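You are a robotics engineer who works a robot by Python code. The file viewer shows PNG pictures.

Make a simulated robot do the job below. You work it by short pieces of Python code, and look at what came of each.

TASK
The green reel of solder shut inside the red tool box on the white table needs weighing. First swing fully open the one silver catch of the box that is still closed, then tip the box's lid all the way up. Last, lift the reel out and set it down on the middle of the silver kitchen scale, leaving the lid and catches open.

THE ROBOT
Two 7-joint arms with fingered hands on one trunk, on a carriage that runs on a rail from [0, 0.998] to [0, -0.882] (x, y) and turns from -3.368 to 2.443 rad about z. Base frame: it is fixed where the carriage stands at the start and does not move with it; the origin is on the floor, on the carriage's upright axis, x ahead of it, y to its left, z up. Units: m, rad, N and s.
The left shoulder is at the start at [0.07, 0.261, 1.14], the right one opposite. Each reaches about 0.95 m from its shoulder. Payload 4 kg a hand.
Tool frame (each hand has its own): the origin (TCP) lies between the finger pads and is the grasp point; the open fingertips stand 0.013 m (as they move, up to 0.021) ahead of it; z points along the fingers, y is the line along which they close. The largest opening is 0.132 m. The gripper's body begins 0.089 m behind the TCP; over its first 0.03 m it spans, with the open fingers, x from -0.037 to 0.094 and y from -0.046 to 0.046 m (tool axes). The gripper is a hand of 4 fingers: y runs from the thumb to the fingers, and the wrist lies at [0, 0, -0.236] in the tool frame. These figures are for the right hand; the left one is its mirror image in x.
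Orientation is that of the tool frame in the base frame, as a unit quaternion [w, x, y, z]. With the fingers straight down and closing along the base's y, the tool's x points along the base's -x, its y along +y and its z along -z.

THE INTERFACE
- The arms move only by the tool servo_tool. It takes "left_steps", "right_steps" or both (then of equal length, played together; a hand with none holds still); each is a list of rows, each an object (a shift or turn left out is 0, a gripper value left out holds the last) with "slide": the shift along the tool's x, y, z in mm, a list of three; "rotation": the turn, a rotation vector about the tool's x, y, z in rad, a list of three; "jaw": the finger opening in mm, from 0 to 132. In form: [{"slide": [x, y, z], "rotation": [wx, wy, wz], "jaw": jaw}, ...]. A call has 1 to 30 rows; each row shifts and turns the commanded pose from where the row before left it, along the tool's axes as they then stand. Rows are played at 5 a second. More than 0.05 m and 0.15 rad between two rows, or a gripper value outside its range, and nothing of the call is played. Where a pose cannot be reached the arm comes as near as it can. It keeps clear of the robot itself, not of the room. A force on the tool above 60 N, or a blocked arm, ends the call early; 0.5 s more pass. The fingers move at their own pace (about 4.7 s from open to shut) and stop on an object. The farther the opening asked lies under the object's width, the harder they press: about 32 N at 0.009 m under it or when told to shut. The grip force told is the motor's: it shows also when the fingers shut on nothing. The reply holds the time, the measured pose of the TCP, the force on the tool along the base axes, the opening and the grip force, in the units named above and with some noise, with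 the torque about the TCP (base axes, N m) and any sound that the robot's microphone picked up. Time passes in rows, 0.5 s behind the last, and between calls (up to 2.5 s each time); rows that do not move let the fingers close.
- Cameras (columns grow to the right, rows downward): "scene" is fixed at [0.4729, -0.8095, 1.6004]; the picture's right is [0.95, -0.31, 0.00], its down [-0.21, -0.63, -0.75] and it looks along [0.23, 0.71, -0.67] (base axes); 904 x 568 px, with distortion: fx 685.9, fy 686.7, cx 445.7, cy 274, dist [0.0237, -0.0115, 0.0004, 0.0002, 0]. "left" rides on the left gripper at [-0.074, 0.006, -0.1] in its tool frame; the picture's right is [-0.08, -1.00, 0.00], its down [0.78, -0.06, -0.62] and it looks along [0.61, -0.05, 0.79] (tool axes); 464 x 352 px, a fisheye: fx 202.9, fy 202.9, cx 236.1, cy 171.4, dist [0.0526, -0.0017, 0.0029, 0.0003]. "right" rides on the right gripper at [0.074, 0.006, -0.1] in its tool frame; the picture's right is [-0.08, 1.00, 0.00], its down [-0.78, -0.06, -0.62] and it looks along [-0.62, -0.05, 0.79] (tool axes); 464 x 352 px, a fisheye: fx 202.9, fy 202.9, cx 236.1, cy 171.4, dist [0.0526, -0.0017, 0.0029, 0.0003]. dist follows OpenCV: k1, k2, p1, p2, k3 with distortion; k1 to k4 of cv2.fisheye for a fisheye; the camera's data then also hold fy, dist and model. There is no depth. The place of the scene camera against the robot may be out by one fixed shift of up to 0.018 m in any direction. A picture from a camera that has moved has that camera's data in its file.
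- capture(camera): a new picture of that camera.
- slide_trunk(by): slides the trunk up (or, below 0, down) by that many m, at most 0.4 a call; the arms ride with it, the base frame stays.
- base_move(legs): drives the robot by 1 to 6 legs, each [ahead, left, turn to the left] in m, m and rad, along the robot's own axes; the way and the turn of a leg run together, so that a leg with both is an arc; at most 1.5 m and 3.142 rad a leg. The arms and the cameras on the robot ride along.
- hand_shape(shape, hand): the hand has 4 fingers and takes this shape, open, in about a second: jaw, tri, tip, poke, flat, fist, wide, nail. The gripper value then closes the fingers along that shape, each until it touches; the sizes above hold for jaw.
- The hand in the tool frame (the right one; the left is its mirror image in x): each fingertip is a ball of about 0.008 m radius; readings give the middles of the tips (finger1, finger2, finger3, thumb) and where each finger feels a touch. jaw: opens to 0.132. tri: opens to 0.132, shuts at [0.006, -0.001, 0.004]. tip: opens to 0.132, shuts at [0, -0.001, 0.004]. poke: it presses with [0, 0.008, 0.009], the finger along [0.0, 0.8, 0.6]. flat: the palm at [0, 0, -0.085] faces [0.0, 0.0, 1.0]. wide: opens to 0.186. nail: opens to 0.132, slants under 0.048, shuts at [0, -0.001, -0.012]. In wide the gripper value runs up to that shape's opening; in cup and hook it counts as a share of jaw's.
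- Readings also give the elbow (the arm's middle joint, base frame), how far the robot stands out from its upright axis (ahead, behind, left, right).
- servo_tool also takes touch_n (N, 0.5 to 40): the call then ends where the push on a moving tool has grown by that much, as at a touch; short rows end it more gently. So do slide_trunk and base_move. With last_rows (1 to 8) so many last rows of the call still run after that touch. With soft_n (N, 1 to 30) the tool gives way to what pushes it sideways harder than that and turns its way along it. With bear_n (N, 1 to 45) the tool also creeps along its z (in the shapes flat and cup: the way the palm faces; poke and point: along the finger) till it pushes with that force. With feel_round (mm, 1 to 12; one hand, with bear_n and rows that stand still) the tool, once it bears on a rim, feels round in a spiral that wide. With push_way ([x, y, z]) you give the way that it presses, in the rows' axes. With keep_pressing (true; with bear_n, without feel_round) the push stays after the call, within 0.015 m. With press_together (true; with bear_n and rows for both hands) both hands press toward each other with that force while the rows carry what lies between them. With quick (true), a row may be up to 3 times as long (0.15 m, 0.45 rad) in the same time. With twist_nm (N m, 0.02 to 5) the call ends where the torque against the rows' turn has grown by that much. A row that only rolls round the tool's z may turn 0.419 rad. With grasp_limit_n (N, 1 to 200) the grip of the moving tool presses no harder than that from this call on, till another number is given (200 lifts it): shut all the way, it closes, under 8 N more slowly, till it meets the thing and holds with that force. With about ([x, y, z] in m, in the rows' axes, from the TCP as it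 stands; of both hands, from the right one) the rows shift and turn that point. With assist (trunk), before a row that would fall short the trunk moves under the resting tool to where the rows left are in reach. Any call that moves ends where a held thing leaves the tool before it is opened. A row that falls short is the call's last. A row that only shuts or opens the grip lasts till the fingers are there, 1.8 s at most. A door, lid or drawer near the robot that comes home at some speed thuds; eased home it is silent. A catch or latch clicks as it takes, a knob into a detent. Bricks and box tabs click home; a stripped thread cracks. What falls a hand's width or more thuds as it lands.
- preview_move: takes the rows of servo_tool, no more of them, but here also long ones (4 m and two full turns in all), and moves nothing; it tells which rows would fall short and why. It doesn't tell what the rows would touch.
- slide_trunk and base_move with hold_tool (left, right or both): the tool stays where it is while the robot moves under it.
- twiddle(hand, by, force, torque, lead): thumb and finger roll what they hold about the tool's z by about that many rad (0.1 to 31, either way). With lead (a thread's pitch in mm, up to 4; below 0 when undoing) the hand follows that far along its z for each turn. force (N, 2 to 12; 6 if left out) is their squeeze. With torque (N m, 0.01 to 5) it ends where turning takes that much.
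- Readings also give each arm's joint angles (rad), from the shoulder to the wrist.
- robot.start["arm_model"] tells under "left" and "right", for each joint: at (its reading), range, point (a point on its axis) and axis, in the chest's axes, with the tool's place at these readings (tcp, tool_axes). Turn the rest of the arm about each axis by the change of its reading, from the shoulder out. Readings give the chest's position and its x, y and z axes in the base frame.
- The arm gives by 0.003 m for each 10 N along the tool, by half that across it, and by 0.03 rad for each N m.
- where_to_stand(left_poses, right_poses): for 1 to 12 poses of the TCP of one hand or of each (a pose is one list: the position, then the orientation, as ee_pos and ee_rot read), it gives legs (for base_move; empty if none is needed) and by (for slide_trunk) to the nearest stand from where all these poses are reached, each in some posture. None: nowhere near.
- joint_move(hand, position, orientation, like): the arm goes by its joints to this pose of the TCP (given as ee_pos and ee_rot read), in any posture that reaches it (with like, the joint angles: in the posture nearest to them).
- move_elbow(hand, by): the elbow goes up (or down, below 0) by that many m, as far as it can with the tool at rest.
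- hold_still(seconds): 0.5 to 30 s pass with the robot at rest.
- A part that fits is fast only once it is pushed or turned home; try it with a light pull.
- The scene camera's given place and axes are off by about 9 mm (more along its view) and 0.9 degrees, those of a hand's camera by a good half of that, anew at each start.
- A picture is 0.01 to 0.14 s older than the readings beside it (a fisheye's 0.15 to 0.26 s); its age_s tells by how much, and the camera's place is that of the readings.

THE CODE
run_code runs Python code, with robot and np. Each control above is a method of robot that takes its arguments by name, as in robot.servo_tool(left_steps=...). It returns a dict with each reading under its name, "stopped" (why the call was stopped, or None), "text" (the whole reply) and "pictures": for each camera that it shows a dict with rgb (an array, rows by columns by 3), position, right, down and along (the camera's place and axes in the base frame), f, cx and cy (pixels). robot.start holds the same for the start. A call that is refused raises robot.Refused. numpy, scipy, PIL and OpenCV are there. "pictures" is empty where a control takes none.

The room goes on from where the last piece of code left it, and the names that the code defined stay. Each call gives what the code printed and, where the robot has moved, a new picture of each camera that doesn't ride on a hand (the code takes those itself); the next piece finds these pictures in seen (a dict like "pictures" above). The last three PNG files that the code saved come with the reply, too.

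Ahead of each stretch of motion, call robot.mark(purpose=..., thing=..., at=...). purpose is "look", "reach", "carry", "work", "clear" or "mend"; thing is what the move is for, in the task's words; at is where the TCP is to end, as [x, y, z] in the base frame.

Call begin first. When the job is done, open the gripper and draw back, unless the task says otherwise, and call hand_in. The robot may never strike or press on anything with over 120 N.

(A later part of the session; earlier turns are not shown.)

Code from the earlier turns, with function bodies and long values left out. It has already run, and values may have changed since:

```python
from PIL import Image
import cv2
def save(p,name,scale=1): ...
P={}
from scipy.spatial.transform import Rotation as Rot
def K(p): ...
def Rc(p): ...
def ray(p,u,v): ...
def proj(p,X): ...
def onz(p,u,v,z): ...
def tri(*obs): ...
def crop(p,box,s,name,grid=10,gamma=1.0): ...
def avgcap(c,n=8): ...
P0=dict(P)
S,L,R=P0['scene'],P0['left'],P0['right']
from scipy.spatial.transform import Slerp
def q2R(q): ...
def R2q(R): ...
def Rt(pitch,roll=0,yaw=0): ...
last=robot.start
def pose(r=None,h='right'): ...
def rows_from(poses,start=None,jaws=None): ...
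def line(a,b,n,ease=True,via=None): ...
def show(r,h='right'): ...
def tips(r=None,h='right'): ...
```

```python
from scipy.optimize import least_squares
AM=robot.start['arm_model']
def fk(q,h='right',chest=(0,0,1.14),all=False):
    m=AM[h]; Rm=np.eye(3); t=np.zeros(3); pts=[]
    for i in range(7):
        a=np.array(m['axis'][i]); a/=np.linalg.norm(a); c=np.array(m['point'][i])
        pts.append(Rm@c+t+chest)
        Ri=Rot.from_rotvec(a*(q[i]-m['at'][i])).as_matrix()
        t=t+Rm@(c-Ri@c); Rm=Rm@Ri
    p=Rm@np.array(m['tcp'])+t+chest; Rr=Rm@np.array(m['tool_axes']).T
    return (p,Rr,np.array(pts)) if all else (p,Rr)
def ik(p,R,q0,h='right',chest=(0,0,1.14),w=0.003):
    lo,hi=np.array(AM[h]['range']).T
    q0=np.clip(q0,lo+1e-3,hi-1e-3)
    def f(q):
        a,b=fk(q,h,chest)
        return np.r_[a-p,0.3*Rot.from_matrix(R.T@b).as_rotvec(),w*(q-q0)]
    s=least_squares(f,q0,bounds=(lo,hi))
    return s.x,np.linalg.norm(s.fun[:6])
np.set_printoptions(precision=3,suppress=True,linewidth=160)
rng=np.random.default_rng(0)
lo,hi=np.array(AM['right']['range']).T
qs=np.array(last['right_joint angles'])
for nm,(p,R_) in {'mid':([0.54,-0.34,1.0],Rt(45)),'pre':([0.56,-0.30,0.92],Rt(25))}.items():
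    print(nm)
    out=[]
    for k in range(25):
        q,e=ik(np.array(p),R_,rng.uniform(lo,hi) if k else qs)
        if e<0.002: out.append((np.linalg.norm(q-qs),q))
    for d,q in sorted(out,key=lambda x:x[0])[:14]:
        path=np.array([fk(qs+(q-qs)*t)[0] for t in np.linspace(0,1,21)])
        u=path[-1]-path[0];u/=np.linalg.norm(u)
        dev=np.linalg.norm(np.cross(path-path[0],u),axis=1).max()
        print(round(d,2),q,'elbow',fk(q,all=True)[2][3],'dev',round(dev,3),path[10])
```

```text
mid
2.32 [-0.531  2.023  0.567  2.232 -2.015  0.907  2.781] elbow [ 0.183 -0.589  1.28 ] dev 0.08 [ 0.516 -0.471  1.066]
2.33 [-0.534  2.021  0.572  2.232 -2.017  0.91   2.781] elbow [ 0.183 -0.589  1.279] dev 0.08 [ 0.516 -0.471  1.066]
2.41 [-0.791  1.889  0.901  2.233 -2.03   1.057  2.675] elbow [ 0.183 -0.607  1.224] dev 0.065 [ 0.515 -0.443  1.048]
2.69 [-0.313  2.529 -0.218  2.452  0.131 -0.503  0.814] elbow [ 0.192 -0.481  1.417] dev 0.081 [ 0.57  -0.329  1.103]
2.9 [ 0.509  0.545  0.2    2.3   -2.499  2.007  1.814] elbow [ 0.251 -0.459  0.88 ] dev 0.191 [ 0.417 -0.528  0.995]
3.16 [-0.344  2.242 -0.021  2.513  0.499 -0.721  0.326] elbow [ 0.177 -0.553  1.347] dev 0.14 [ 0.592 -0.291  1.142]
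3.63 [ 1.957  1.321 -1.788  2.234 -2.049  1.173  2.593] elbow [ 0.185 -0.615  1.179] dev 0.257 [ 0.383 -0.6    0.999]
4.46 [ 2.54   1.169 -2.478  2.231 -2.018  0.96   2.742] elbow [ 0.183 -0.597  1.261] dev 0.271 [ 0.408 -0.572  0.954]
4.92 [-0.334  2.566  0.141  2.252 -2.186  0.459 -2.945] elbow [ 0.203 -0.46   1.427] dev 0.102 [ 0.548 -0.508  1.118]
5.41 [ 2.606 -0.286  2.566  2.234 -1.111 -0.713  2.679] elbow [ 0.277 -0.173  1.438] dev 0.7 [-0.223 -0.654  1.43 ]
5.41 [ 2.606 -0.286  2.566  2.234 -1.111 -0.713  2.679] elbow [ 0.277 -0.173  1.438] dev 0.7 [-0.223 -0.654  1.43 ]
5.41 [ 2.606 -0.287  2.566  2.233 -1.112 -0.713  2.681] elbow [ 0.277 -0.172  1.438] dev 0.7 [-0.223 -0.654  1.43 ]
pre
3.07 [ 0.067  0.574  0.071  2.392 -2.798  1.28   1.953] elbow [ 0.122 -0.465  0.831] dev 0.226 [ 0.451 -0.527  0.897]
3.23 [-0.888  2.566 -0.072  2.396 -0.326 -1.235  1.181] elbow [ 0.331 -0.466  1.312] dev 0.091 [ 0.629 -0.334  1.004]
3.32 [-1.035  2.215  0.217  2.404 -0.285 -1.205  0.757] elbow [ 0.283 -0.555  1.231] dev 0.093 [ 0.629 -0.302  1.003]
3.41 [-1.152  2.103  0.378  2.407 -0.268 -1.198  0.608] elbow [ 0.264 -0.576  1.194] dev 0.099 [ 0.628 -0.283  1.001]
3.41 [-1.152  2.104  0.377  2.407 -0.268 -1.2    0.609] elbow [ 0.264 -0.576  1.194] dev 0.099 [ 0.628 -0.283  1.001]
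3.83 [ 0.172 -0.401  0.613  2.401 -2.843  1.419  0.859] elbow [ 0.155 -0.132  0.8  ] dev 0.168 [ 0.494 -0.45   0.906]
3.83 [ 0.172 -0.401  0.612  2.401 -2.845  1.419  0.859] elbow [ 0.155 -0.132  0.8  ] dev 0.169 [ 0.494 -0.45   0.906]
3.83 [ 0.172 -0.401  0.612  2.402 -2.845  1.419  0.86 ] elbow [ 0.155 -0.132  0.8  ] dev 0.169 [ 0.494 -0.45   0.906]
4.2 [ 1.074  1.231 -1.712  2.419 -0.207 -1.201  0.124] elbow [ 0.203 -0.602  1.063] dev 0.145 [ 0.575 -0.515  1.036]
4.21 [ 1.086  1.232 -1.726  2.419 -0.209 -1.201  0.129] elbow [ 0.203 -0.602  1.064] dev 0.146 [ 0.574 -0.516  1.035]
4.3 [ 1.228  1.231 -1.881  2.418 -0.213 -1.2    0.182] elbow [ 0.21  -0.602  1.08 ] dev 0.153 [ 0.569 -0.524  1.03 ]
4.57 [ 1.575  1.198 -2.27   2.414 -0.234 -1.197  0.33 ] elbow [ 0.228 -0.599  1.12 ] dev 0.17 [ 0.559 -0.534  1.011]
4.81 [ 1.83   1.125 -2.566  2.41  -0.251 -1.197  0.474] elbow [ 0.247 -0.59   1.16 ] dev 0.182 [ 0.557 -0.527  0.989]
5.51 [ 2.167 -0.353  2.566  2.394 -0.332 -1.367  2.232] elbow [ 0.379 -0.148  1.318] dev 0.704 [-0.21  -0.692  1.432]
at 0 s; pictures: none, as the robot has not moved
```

```python
pre=(np.array([0.565,-0.33,0.925]),Rt(30))
cands=[]
for q0 in ([0.07,0.574,0.07,2.39,0.34,-1.28,-1.19],[0.1,0.8,-0.2,2.39,0.2,-1.28,-0.9],[0.25,1.0,-0.5,2.39,0.1,-1.28,-0.6],[0.6,1.15,-1.1,2.39,0.0,-1.28,-0.2],[-1.035,2.215,0.217,2.404,-0.285,-1.205,0.757]):
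    q,e=ik(*pre,np.array(q0)); cands.append(q)
    F=[fk(qs+(q-qs)*t,all=True) for t in np.linspace(0,1,11)]
    path=np.array([f[0] for f in F]);u=path[-1]-path[0];u/=np.linalg.norm(u)
    print(q,round(e,4),'elbow',F[-1][2][3],'dev',np.linalg.norm(np.cross(path-path[0],u),axis=1).max().round(3))
    print(path.T)
def simseq(q,seq,chest=(0,0,1.14)):
    a=fk(q,chest=chest)
    for b in seq:
        for p,R_ in line(a,b,10,False): q,e=ik(p,R_,q,chest=chest)
        print('  ',np.array(b[0]),q,round(e,4),'elb',fk(q,chest=chest,all=True)[2][3]); a=b
    return q
for roll in (90,-90):
    seq=[([0.61,-0.30,0.895],Rt(25)),([0.61,-0.25,0.855],Rt(25)),([0.58,-0.44,0.885],Rt(10,roll)),([0.625,-0.44,0.878],Rt(10,roll)),([0.69,-0.44,1.04],Rt(30,roll)),([0.855,-0.44,1.105],Rt(45,roll)),([0.91,-0.44,1.10],Rt(45,roll)),([0.75,-0.44,1.0],Rt(70,roll/2)),([0.75,-0.44,0.78],Rt(80,0))]
    print(roll); simseq(cands[2],seq)
```

```text
[ 0.101  0.433 -0.198  2.444  0.082 -1.435 -1.115] 0.0 elbow [ 0.135 -0.412  0.804] dev 0.136
[[ 0.465  0.512  0.555  0.591  0.618  0.635  0.642  0.64   0.626  0.602  0.565]
 [-0.483 -0.476 -0.458 -0.442 -0.437 -0.442 -0.451 -0.45  -0.432 -0.39  -0.33 ]
 [ 1.243  1.189  1.156  1.143  1.138  1.128  1.105  1.065  1.015  0.965  0.925]]
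[ 0.11   0.686 -0.332  2.447  0.094 -1.355 -0.845] 0.0 elbow [ 0.132 -0.489  0.85 ] dev 0.127
[[ 0.465  0.509  0.55   0.585  0.612  0.63   0.639  0.638  0.626  0.602  0.565]
 [-0.483 -0.477 -0.46  -0.444 -0.434 -0.433 -0.435 -0.432 -0.415 -0.38  -0.33 ]
 [ 1.243  1.19   1.155  1.136  1.126  1.113  1.091  1.056  1.011  0.965  0.925]]
[ 0.187  0.948 -0.527  2.444  0.08  -1.265 -0.554] 0.0 elbow [ 0.139 -0.555  0.919] dev 0.116
[[ 0.465  0.505  0.543  0.576  0.603  0.622  0.632  0.633  0.623  0.6    0.565]
 [-0.483 -0.48  -0.467 -0.452 -0.44  -0.433 -0.429 -0.421 -0.403 -0.373 -0.33 ]
 [ 1.243  1.192  1.156  1.132  1.116  1.1    1.078  1.046  1.006  0.963  0.925]]
[ 0.586  1.241 -1.064  2.433  0.024 -1.156 -0.167] 0.0 elbow [ 0.164 -0.605  1.026] dev 0.108
[[ 0.465  0.495  0.525  0.554  0.579  0.598  0.611  0.616  0.611  0.594  0.565]
 [-0.483 -0.494 -0.495 -0.49  -0.481 -0.471 -0.458 -0.438 -0.41  -0.373 -0.33 ]
 [ 1.243  1.199  1.162  1.133  1.109  1.085  1.059  1.028  0.992  0.957  0.925]]
[-0.874  2.138  0.131  2.388 -0.195 -1.014  0.675] 0.0 elbow [ 0.246 -0.573  1.247] dev 0.09
[[ 0.465  0.516  0.556  0.586  0.606  0.619  0.623  0.621  0.611  0.592  0.565]
 [-0.483 -0.454 -0.419 -0.382 -0.348 -0.321 -0.302 -0.294 -0.297 -0.31  -0.33 ]
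 [ 1.243  1.187  1.135  1.091  1.053  1.023  0.998  0.976  0.957  0.94   0.925]]
90
   [ 0.61  -0.3    0.895] [ 0.238  0.782 -0.629  2.256 -0.114 -1.15  -0.568] 0.0 elb [ 0.16  -0.51   0.876]
   [ 0.61  -0.25   0.855] [ 0.232  0.64  -0.728  2.169 -0.273 -1.151 -0.552] 0.0 elb [ 0.164 -0.467  0.843]
   [ 0.58  -0.44   0.885] [-0.196  0.399  0.128  2.203  0.206 -0.623  0.233] 0.0 elb [ 0.034 -0.409  0.799]
   [ 0.625 -0.44   0.878] [-0.068  0.394  0.075  2.074  0.203 -0.612  0.218] 0.0 elb [ 0.078 -0.406  0.796]
   [ 0.69 -0.44  1.04] [ 0.577  0.654 -0.121  2.049  0.51  -1.438  0.377] 0.0 elb [ 0.259 -0.485  0.907]
   [ 0.855 -0.44   1.105] [ 1.311  0.448 -0.462  1.092  0.598 -1.462  0.159] 0.0 elb [ 0.408 -0.41   1.079]
   [ 0.91 -0.44  1.1 ] [ 1.537  0.314 -0.581  0.553  0.648 -1.207  0.012] 0.0 elb [ 0.43  -0.36   1.154]
   [ 0.75 -0.44  1.  ] [ 1.193  0.598 -0.592  1.307  0.851 -1.828 -0.471] 0.0 elb [ 0.375 -0.456  1.047]
   [ 0.75 -0.44  0.78] [ 1.05   0.549 -0.833  1.004  0.919 -1.504 -1.316] 0.0 elb [ 0.367 -0.436  0.994]
-90
   [ 0.61  -0.3    0.895] [ 0.238  0.782 -0.629  2.256 -0.114 -1.15  -0.568] 0.0 elb [ 0.16  -0.51   0.876]
   [ 0.61  -0.25   0.855] [ 0.232  0.64  -0.728  2.169 -0.273 -1.151 -0.552] 0.0 elb [ 0.164 -0.467  0.843]
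   [ 0.58  -0.44   0.885] [ 0.111  1.395 -0.815  1.996 -0.904 -0.702 -0.94 ] 0.0 elb [ 0.101 -0.624  1.055]
   [ 0.625 -0.44   0.878] [ 0.228  1.265 -0.823  1.877 -0.832 -0.606 -1.064] 0.0 elb [ 0.121 -0.609  1.014]
   [ 0.69 -0.44  1.04] [ 1.012  1.257 -1.001  2.069  0.631 -0.961 -2.158] 0.0 elb [ 0.198 -0.607  1.08 ]
   [ 0.855 -0.44   1.105] [ 1.508  0.69  -1.081  1.165  1.028 -1.234 -2.735] 0.0 elb [ 0.375 -0.477  1.135]
   [ 0.91 -0.44  1.1 ] [ 1.614  0.452 -1.124  0.663  1.088 -1.107 -2.968] 0.0 elb [ 0.417 -0.399  1.168]
   [ 0.75 -0.44  1.  ] [ 1.362  0.763 -0.991  1.344  1.149 -1.64  -1.906] 0.0 elb [ 0.355 -0.5    1.097]
   [ 0.75 -0.44  0.78] [ 1.107  0.601 -1.     1.022  1.045 -1.443 -1.266] 0.0 elb [ 0.366 -0.45   1.011]
at 0 s; pictures: none, as the robot has not moved
```

```python
pre=(np.array([0.555,-0.33,0.935]),Rt(32))
q,e=ik(*pre,np.array([0.35,1.05,-0.75,2.4,0.05,-1.25,-0.4])); print(q,e)
T=np.array(last['right_fingertips'])
worst=1
for t in np.linspace(0,1,41):
    p,R_=fk(qs+(q-qs)*t); X=p+T@R_.T
    d=np.hypot(np.maximum(0.615-X[:,0],0),np.maximum(X[:,2]-0.93,0)).min(); worst=min(worst,d)
print('clear',worst)
assert e<0.002 and worst>0.035
robot.mark(purpose='reach',thing='closed silver catch of the tool box',at=pre[0].tolist())
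last=robot.joint_move(hand='right',position=pre[0].tolist(),orientation=R2q(pre[1]),like=q.tolist())
show(last)
R1=avgcap('right'); S1=avgcap('scene'); r1=last
crop(R1,(100,20,400,260),4,'a.png',grid=20,gamma=0.7)
```

```text
[ 0.335  1.127 -0.708  2.487  0.134 -1.263 -0.375] 8.927753322055866e-06
clear 0.037691229836904906
stopped: None t 3.8
  right_ee_pos [0.554, -0.3303, 0.9343]
  right_ee_rot [0.485, 0.001, 0.875, 0.0]
  right_ft_force [0.1, 0.8, -0.5]
  right_moment [-0.01, 0.02, 0.04]
  right_width 0.1319
  right_gripper_force 0.1
  right_shape jaw
  right_fingertips [[0.023, 0.0742, 0.0048], [0.0002, 0.0739, 0.0048], [-0.0234, 0.0744, 0.0046], [0.0006, -0.0739, 0.0045]]
  right_joint angles [0.337, 1.124, -0.707, 2.487, 0.136, -1.265, -0.375]
  right_elbow [0.149, -0.5866, 0.9785]
  robot x, y, heading [0.0018, 0.0048, -0.0]
  chest position [-0.0008, -0.0001, 1.1397]
at 4 s; pictures: scene, a.png
```

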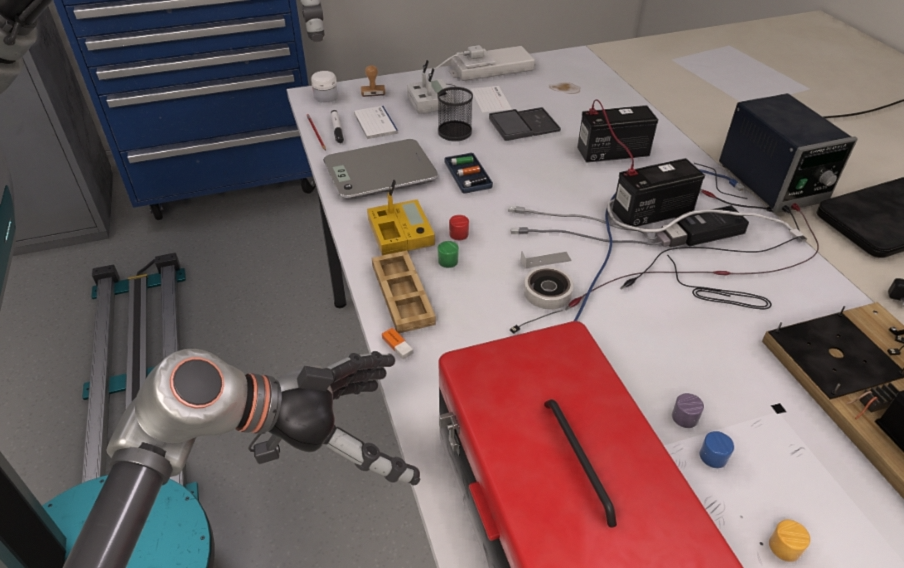

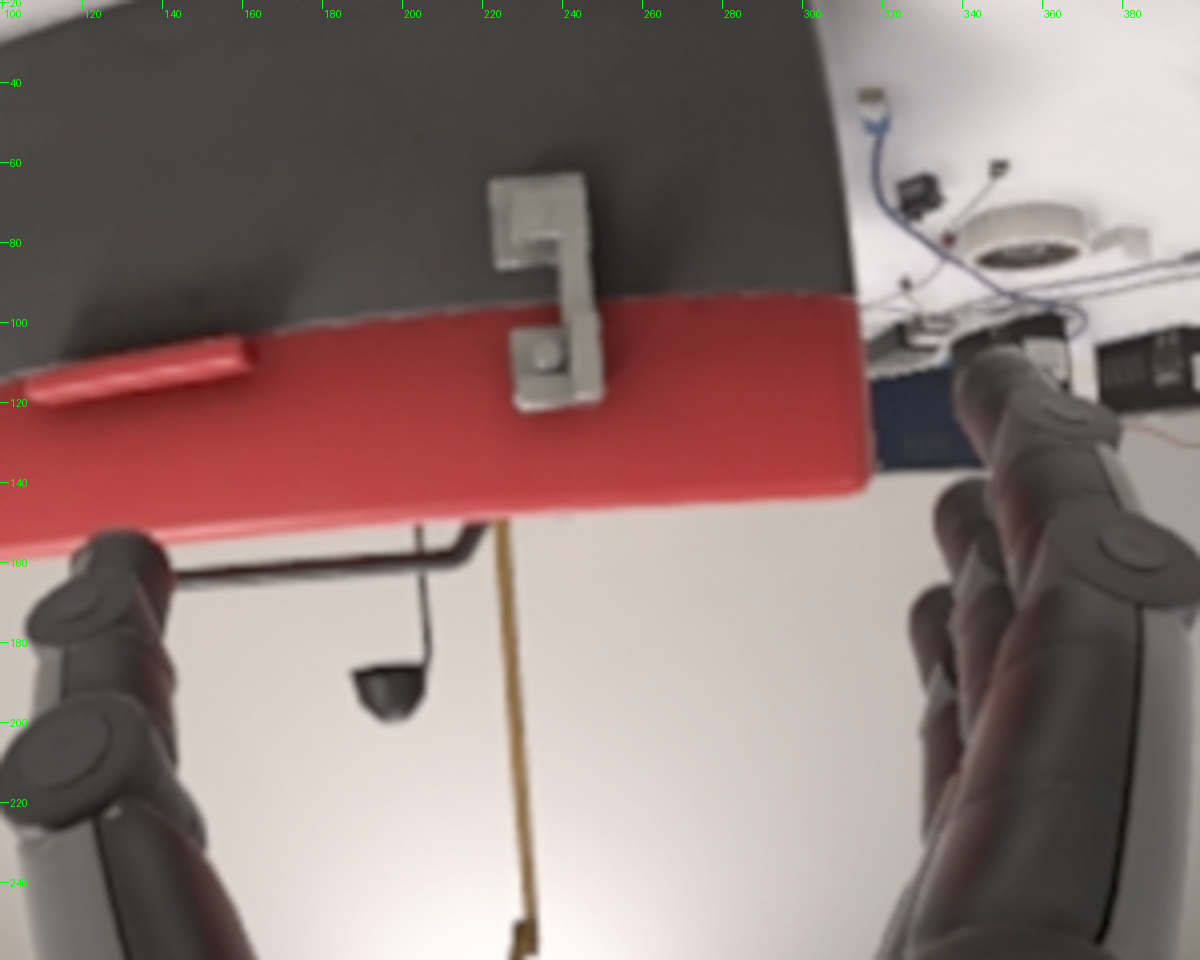

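```python
from PIL import ImageDraw
def overlay(p,box,s,name,pts=(),balls=(),lines=(),grid=10,gamma=1.0):
    im=crop(p,box,s,name,grid,gamma); d=ImageDraw.Draw(im)
    f=lambda X:(proj(p,X)-np.array(box[:2])+.5)*s
    for X in pts:
        u,v=f(X)[0]; d.line([(u-5,v),(u+5,v)],fill=(255,255,0)); d.line([(u,v-5),(u,v+5)],fill=(255,255,0))
    for X in balls:
        w=X-p['position']; w/=np.linalg.norm(w); a=np.cross(w,[0.1,0.2,1]);a/=np.linalg.norm(a);b=np.cross(w,a)
        c=f([X+0.008*(np.cos(t)*a+np.sin(t)*b) for t in np.linspace(0,6.29,30)]); d.line([tuple(x) for x in c],fill=(0,255,255))
    for Ls in lines:
        Ls=np.array(Ls); c=f(np.vstack([np.linspace(Ls[i],Ls[i+1],12) for i in range(len(Ls)-1)])); d.line([tuple(x) for x in c],fill=(0,255,0))
    im.save(name); return im
crop(R1,(205,55,270,130),14,'a.png',grid=5)
overlay(R1,(90,0,400,220),5,'b.png',balls=tips(),gamma=0.7)
overlay(S1,(330,335,510,545),6,'c.png',balls=tips(),gamma=0.7)
```

```text
at 4 s; pictures: a.png, b.png, c.png
```

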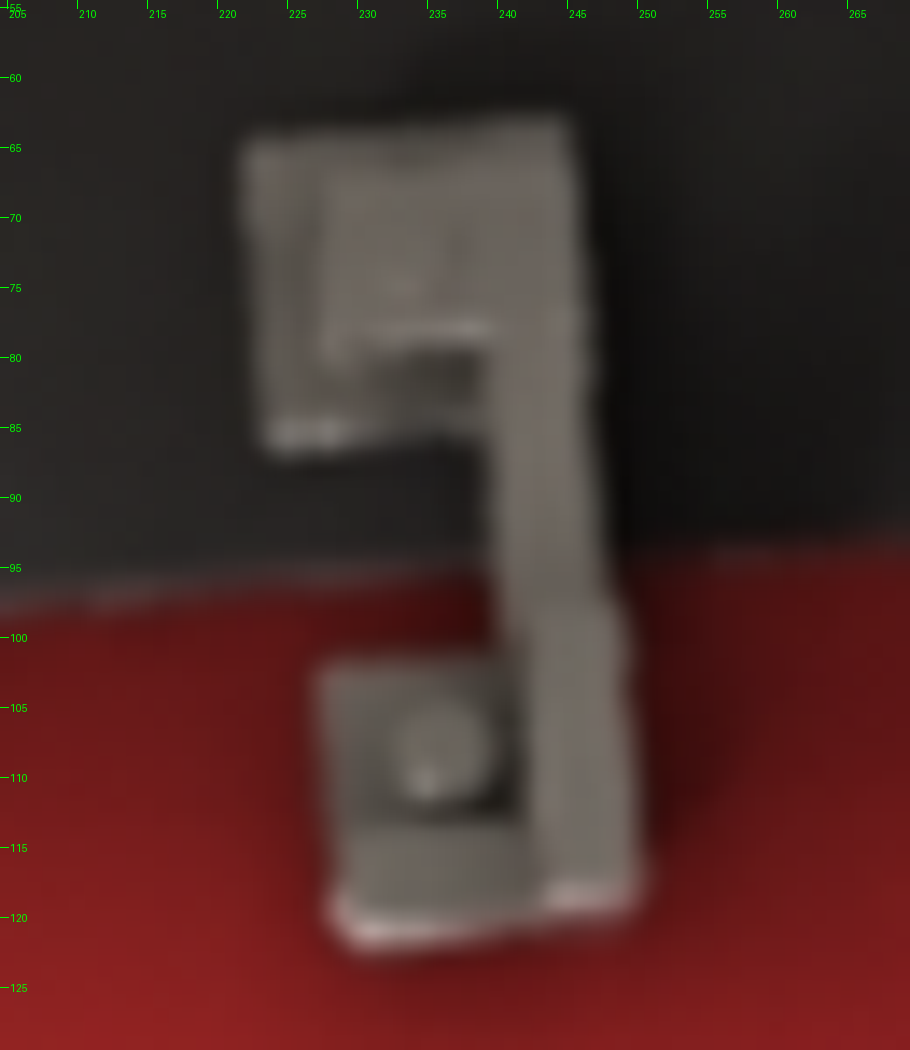

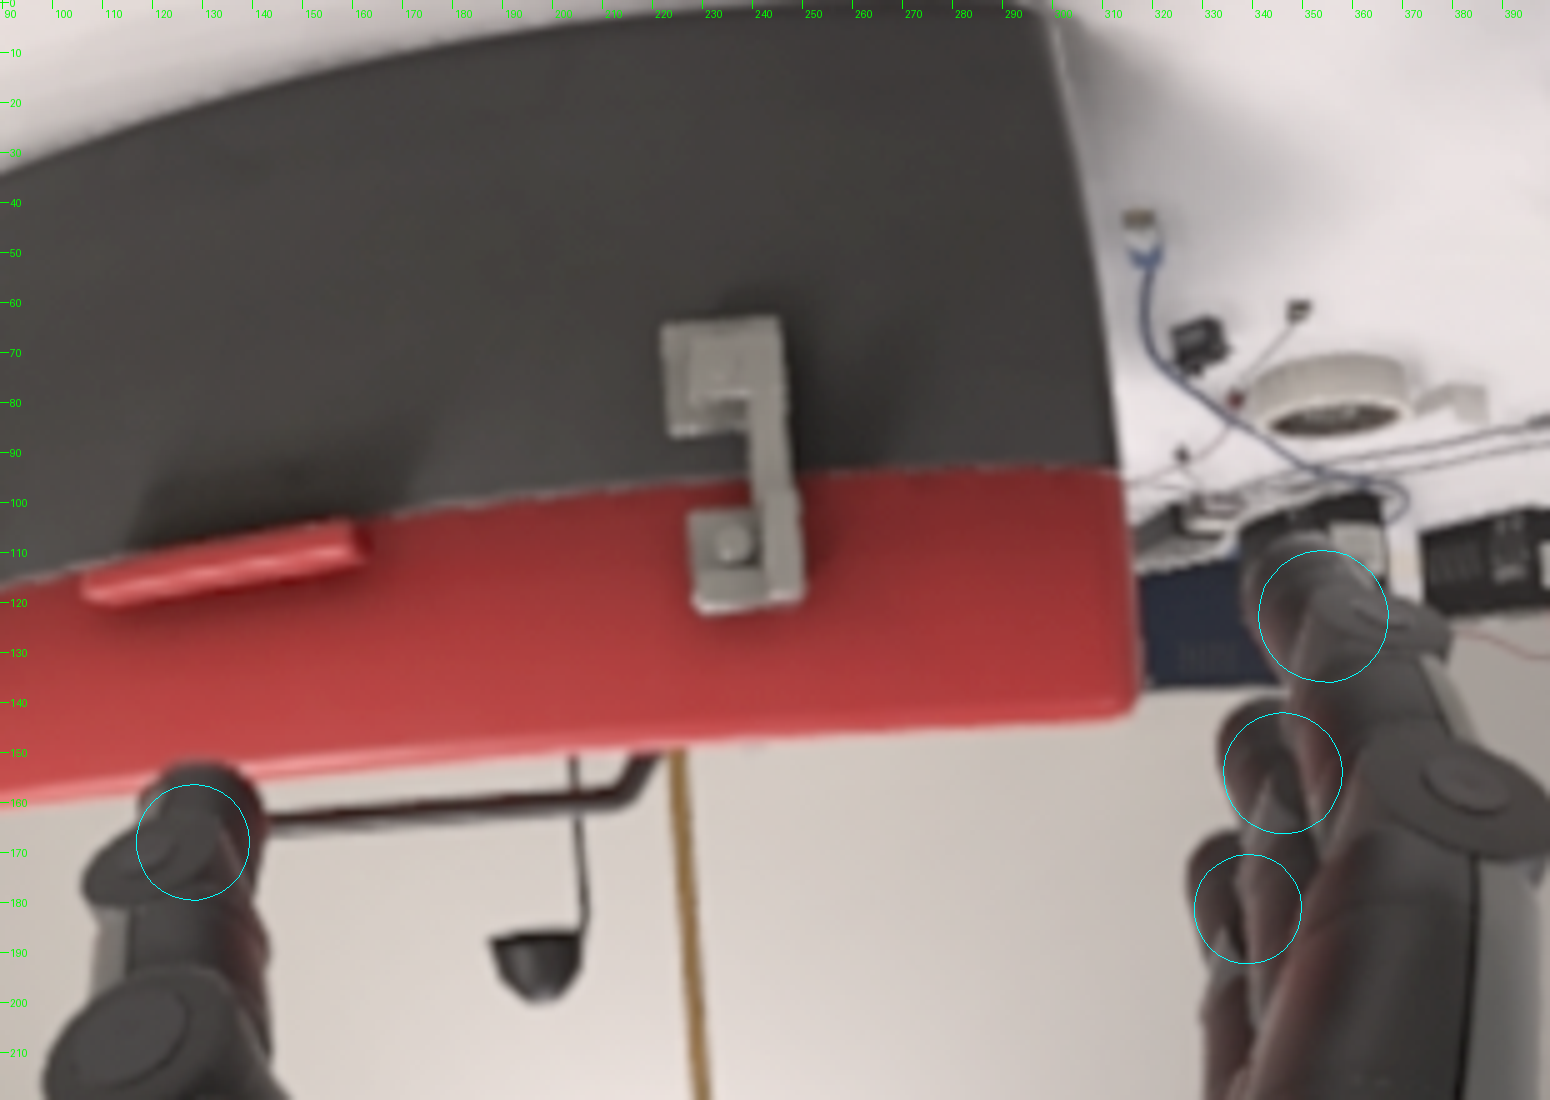

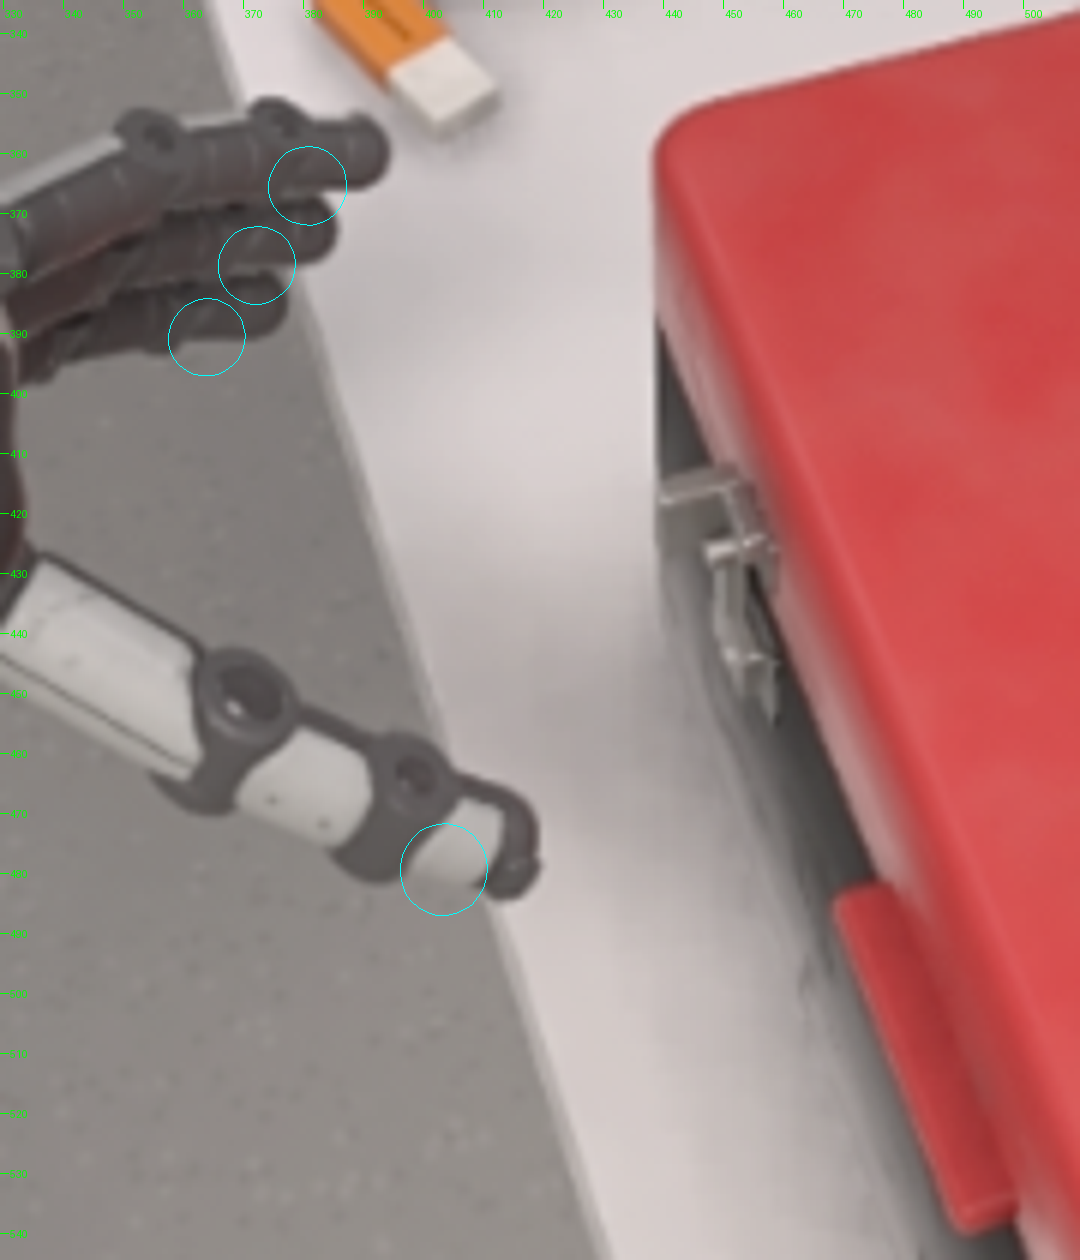

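```python
crop(S1,(280,70,620,370),4,'a.png',grid=20)
crop(P0['left'],(0,0,330,90),5,'b.png',grid=10)
overlay(P0['scene'],(280,420,350,490),10,'c.png',balls=tips(robot.start),gamma=0.7)
```

```text
at 4 s; pictures: a.png, b.png, c.png
```

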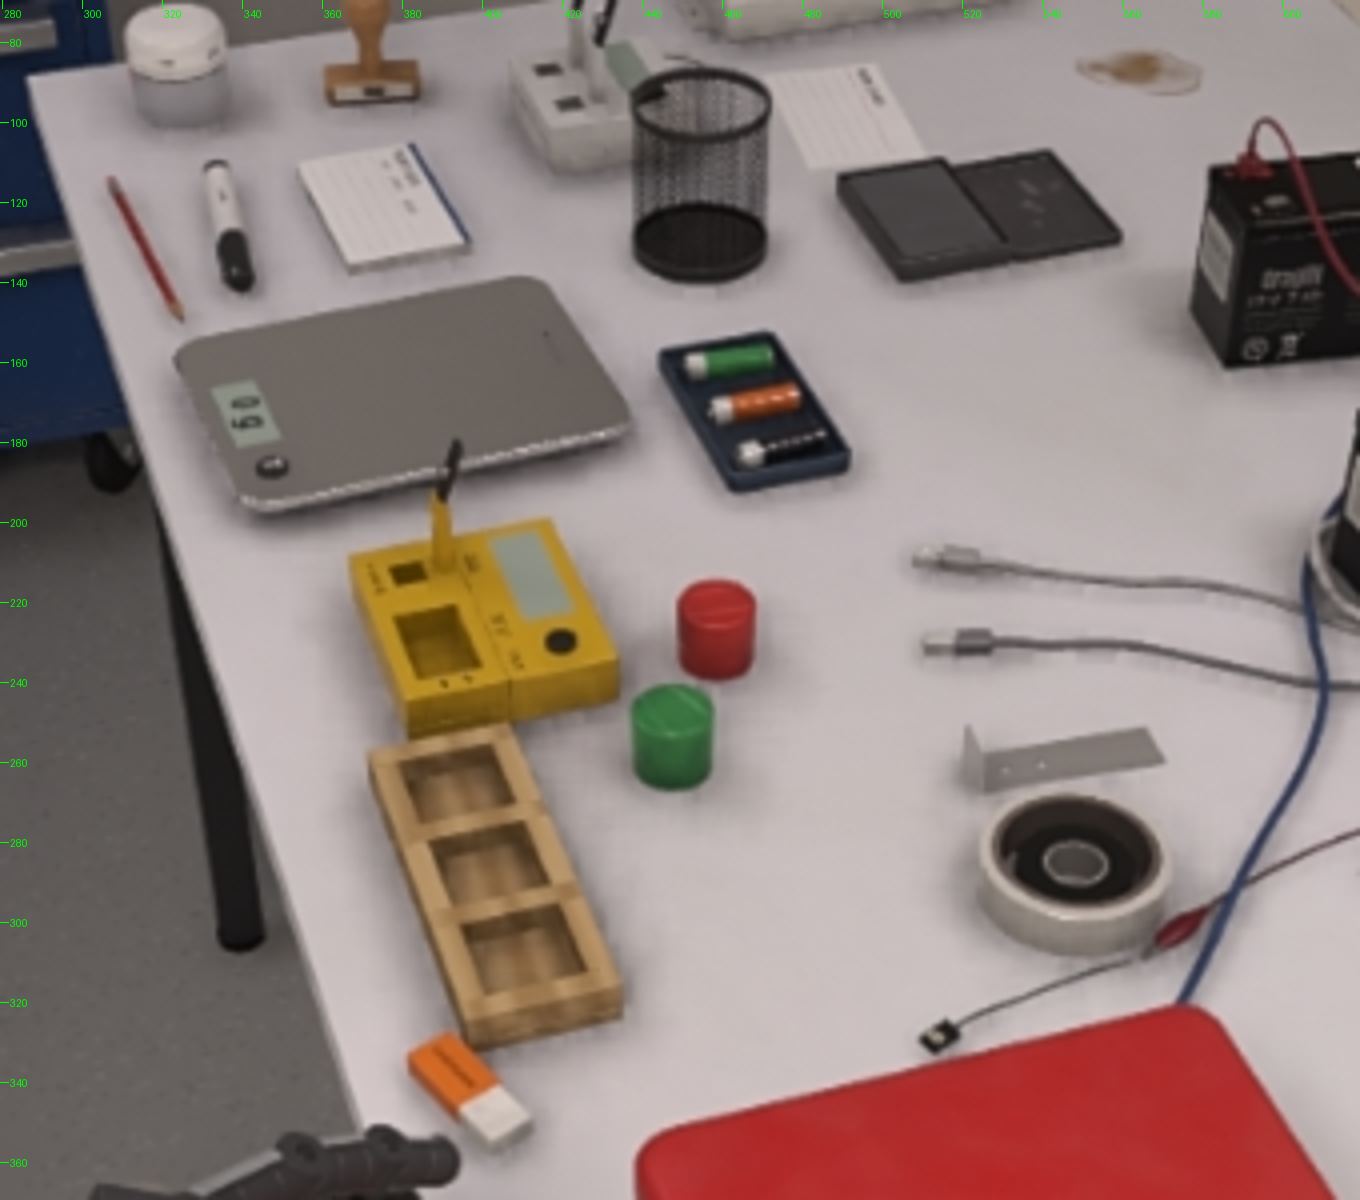

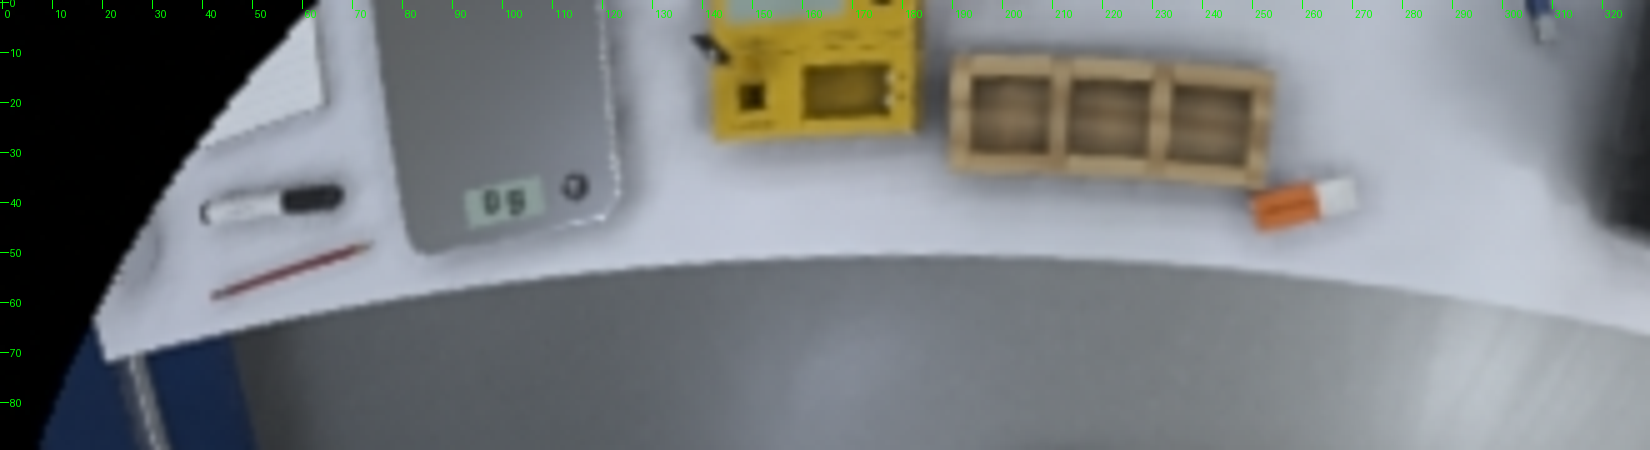

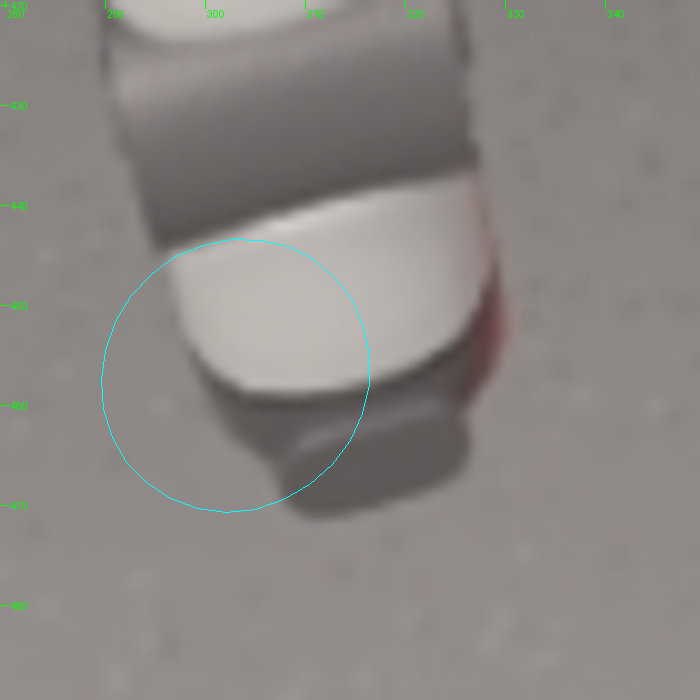

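```python
crop(P0['right'],(350,90,464,215),10,'a.png',grid=10)
overlay(P0['left'],(80,100,380,220),5,'b.png',balls=tips(robot.start,'left'),gamma=0.7)
crop(R1,(0,0,464,220),4,'c.png',grid=20,gamma=0.8)
```

```text
at 4 s; pictures: a.png, b.png, c.png
```

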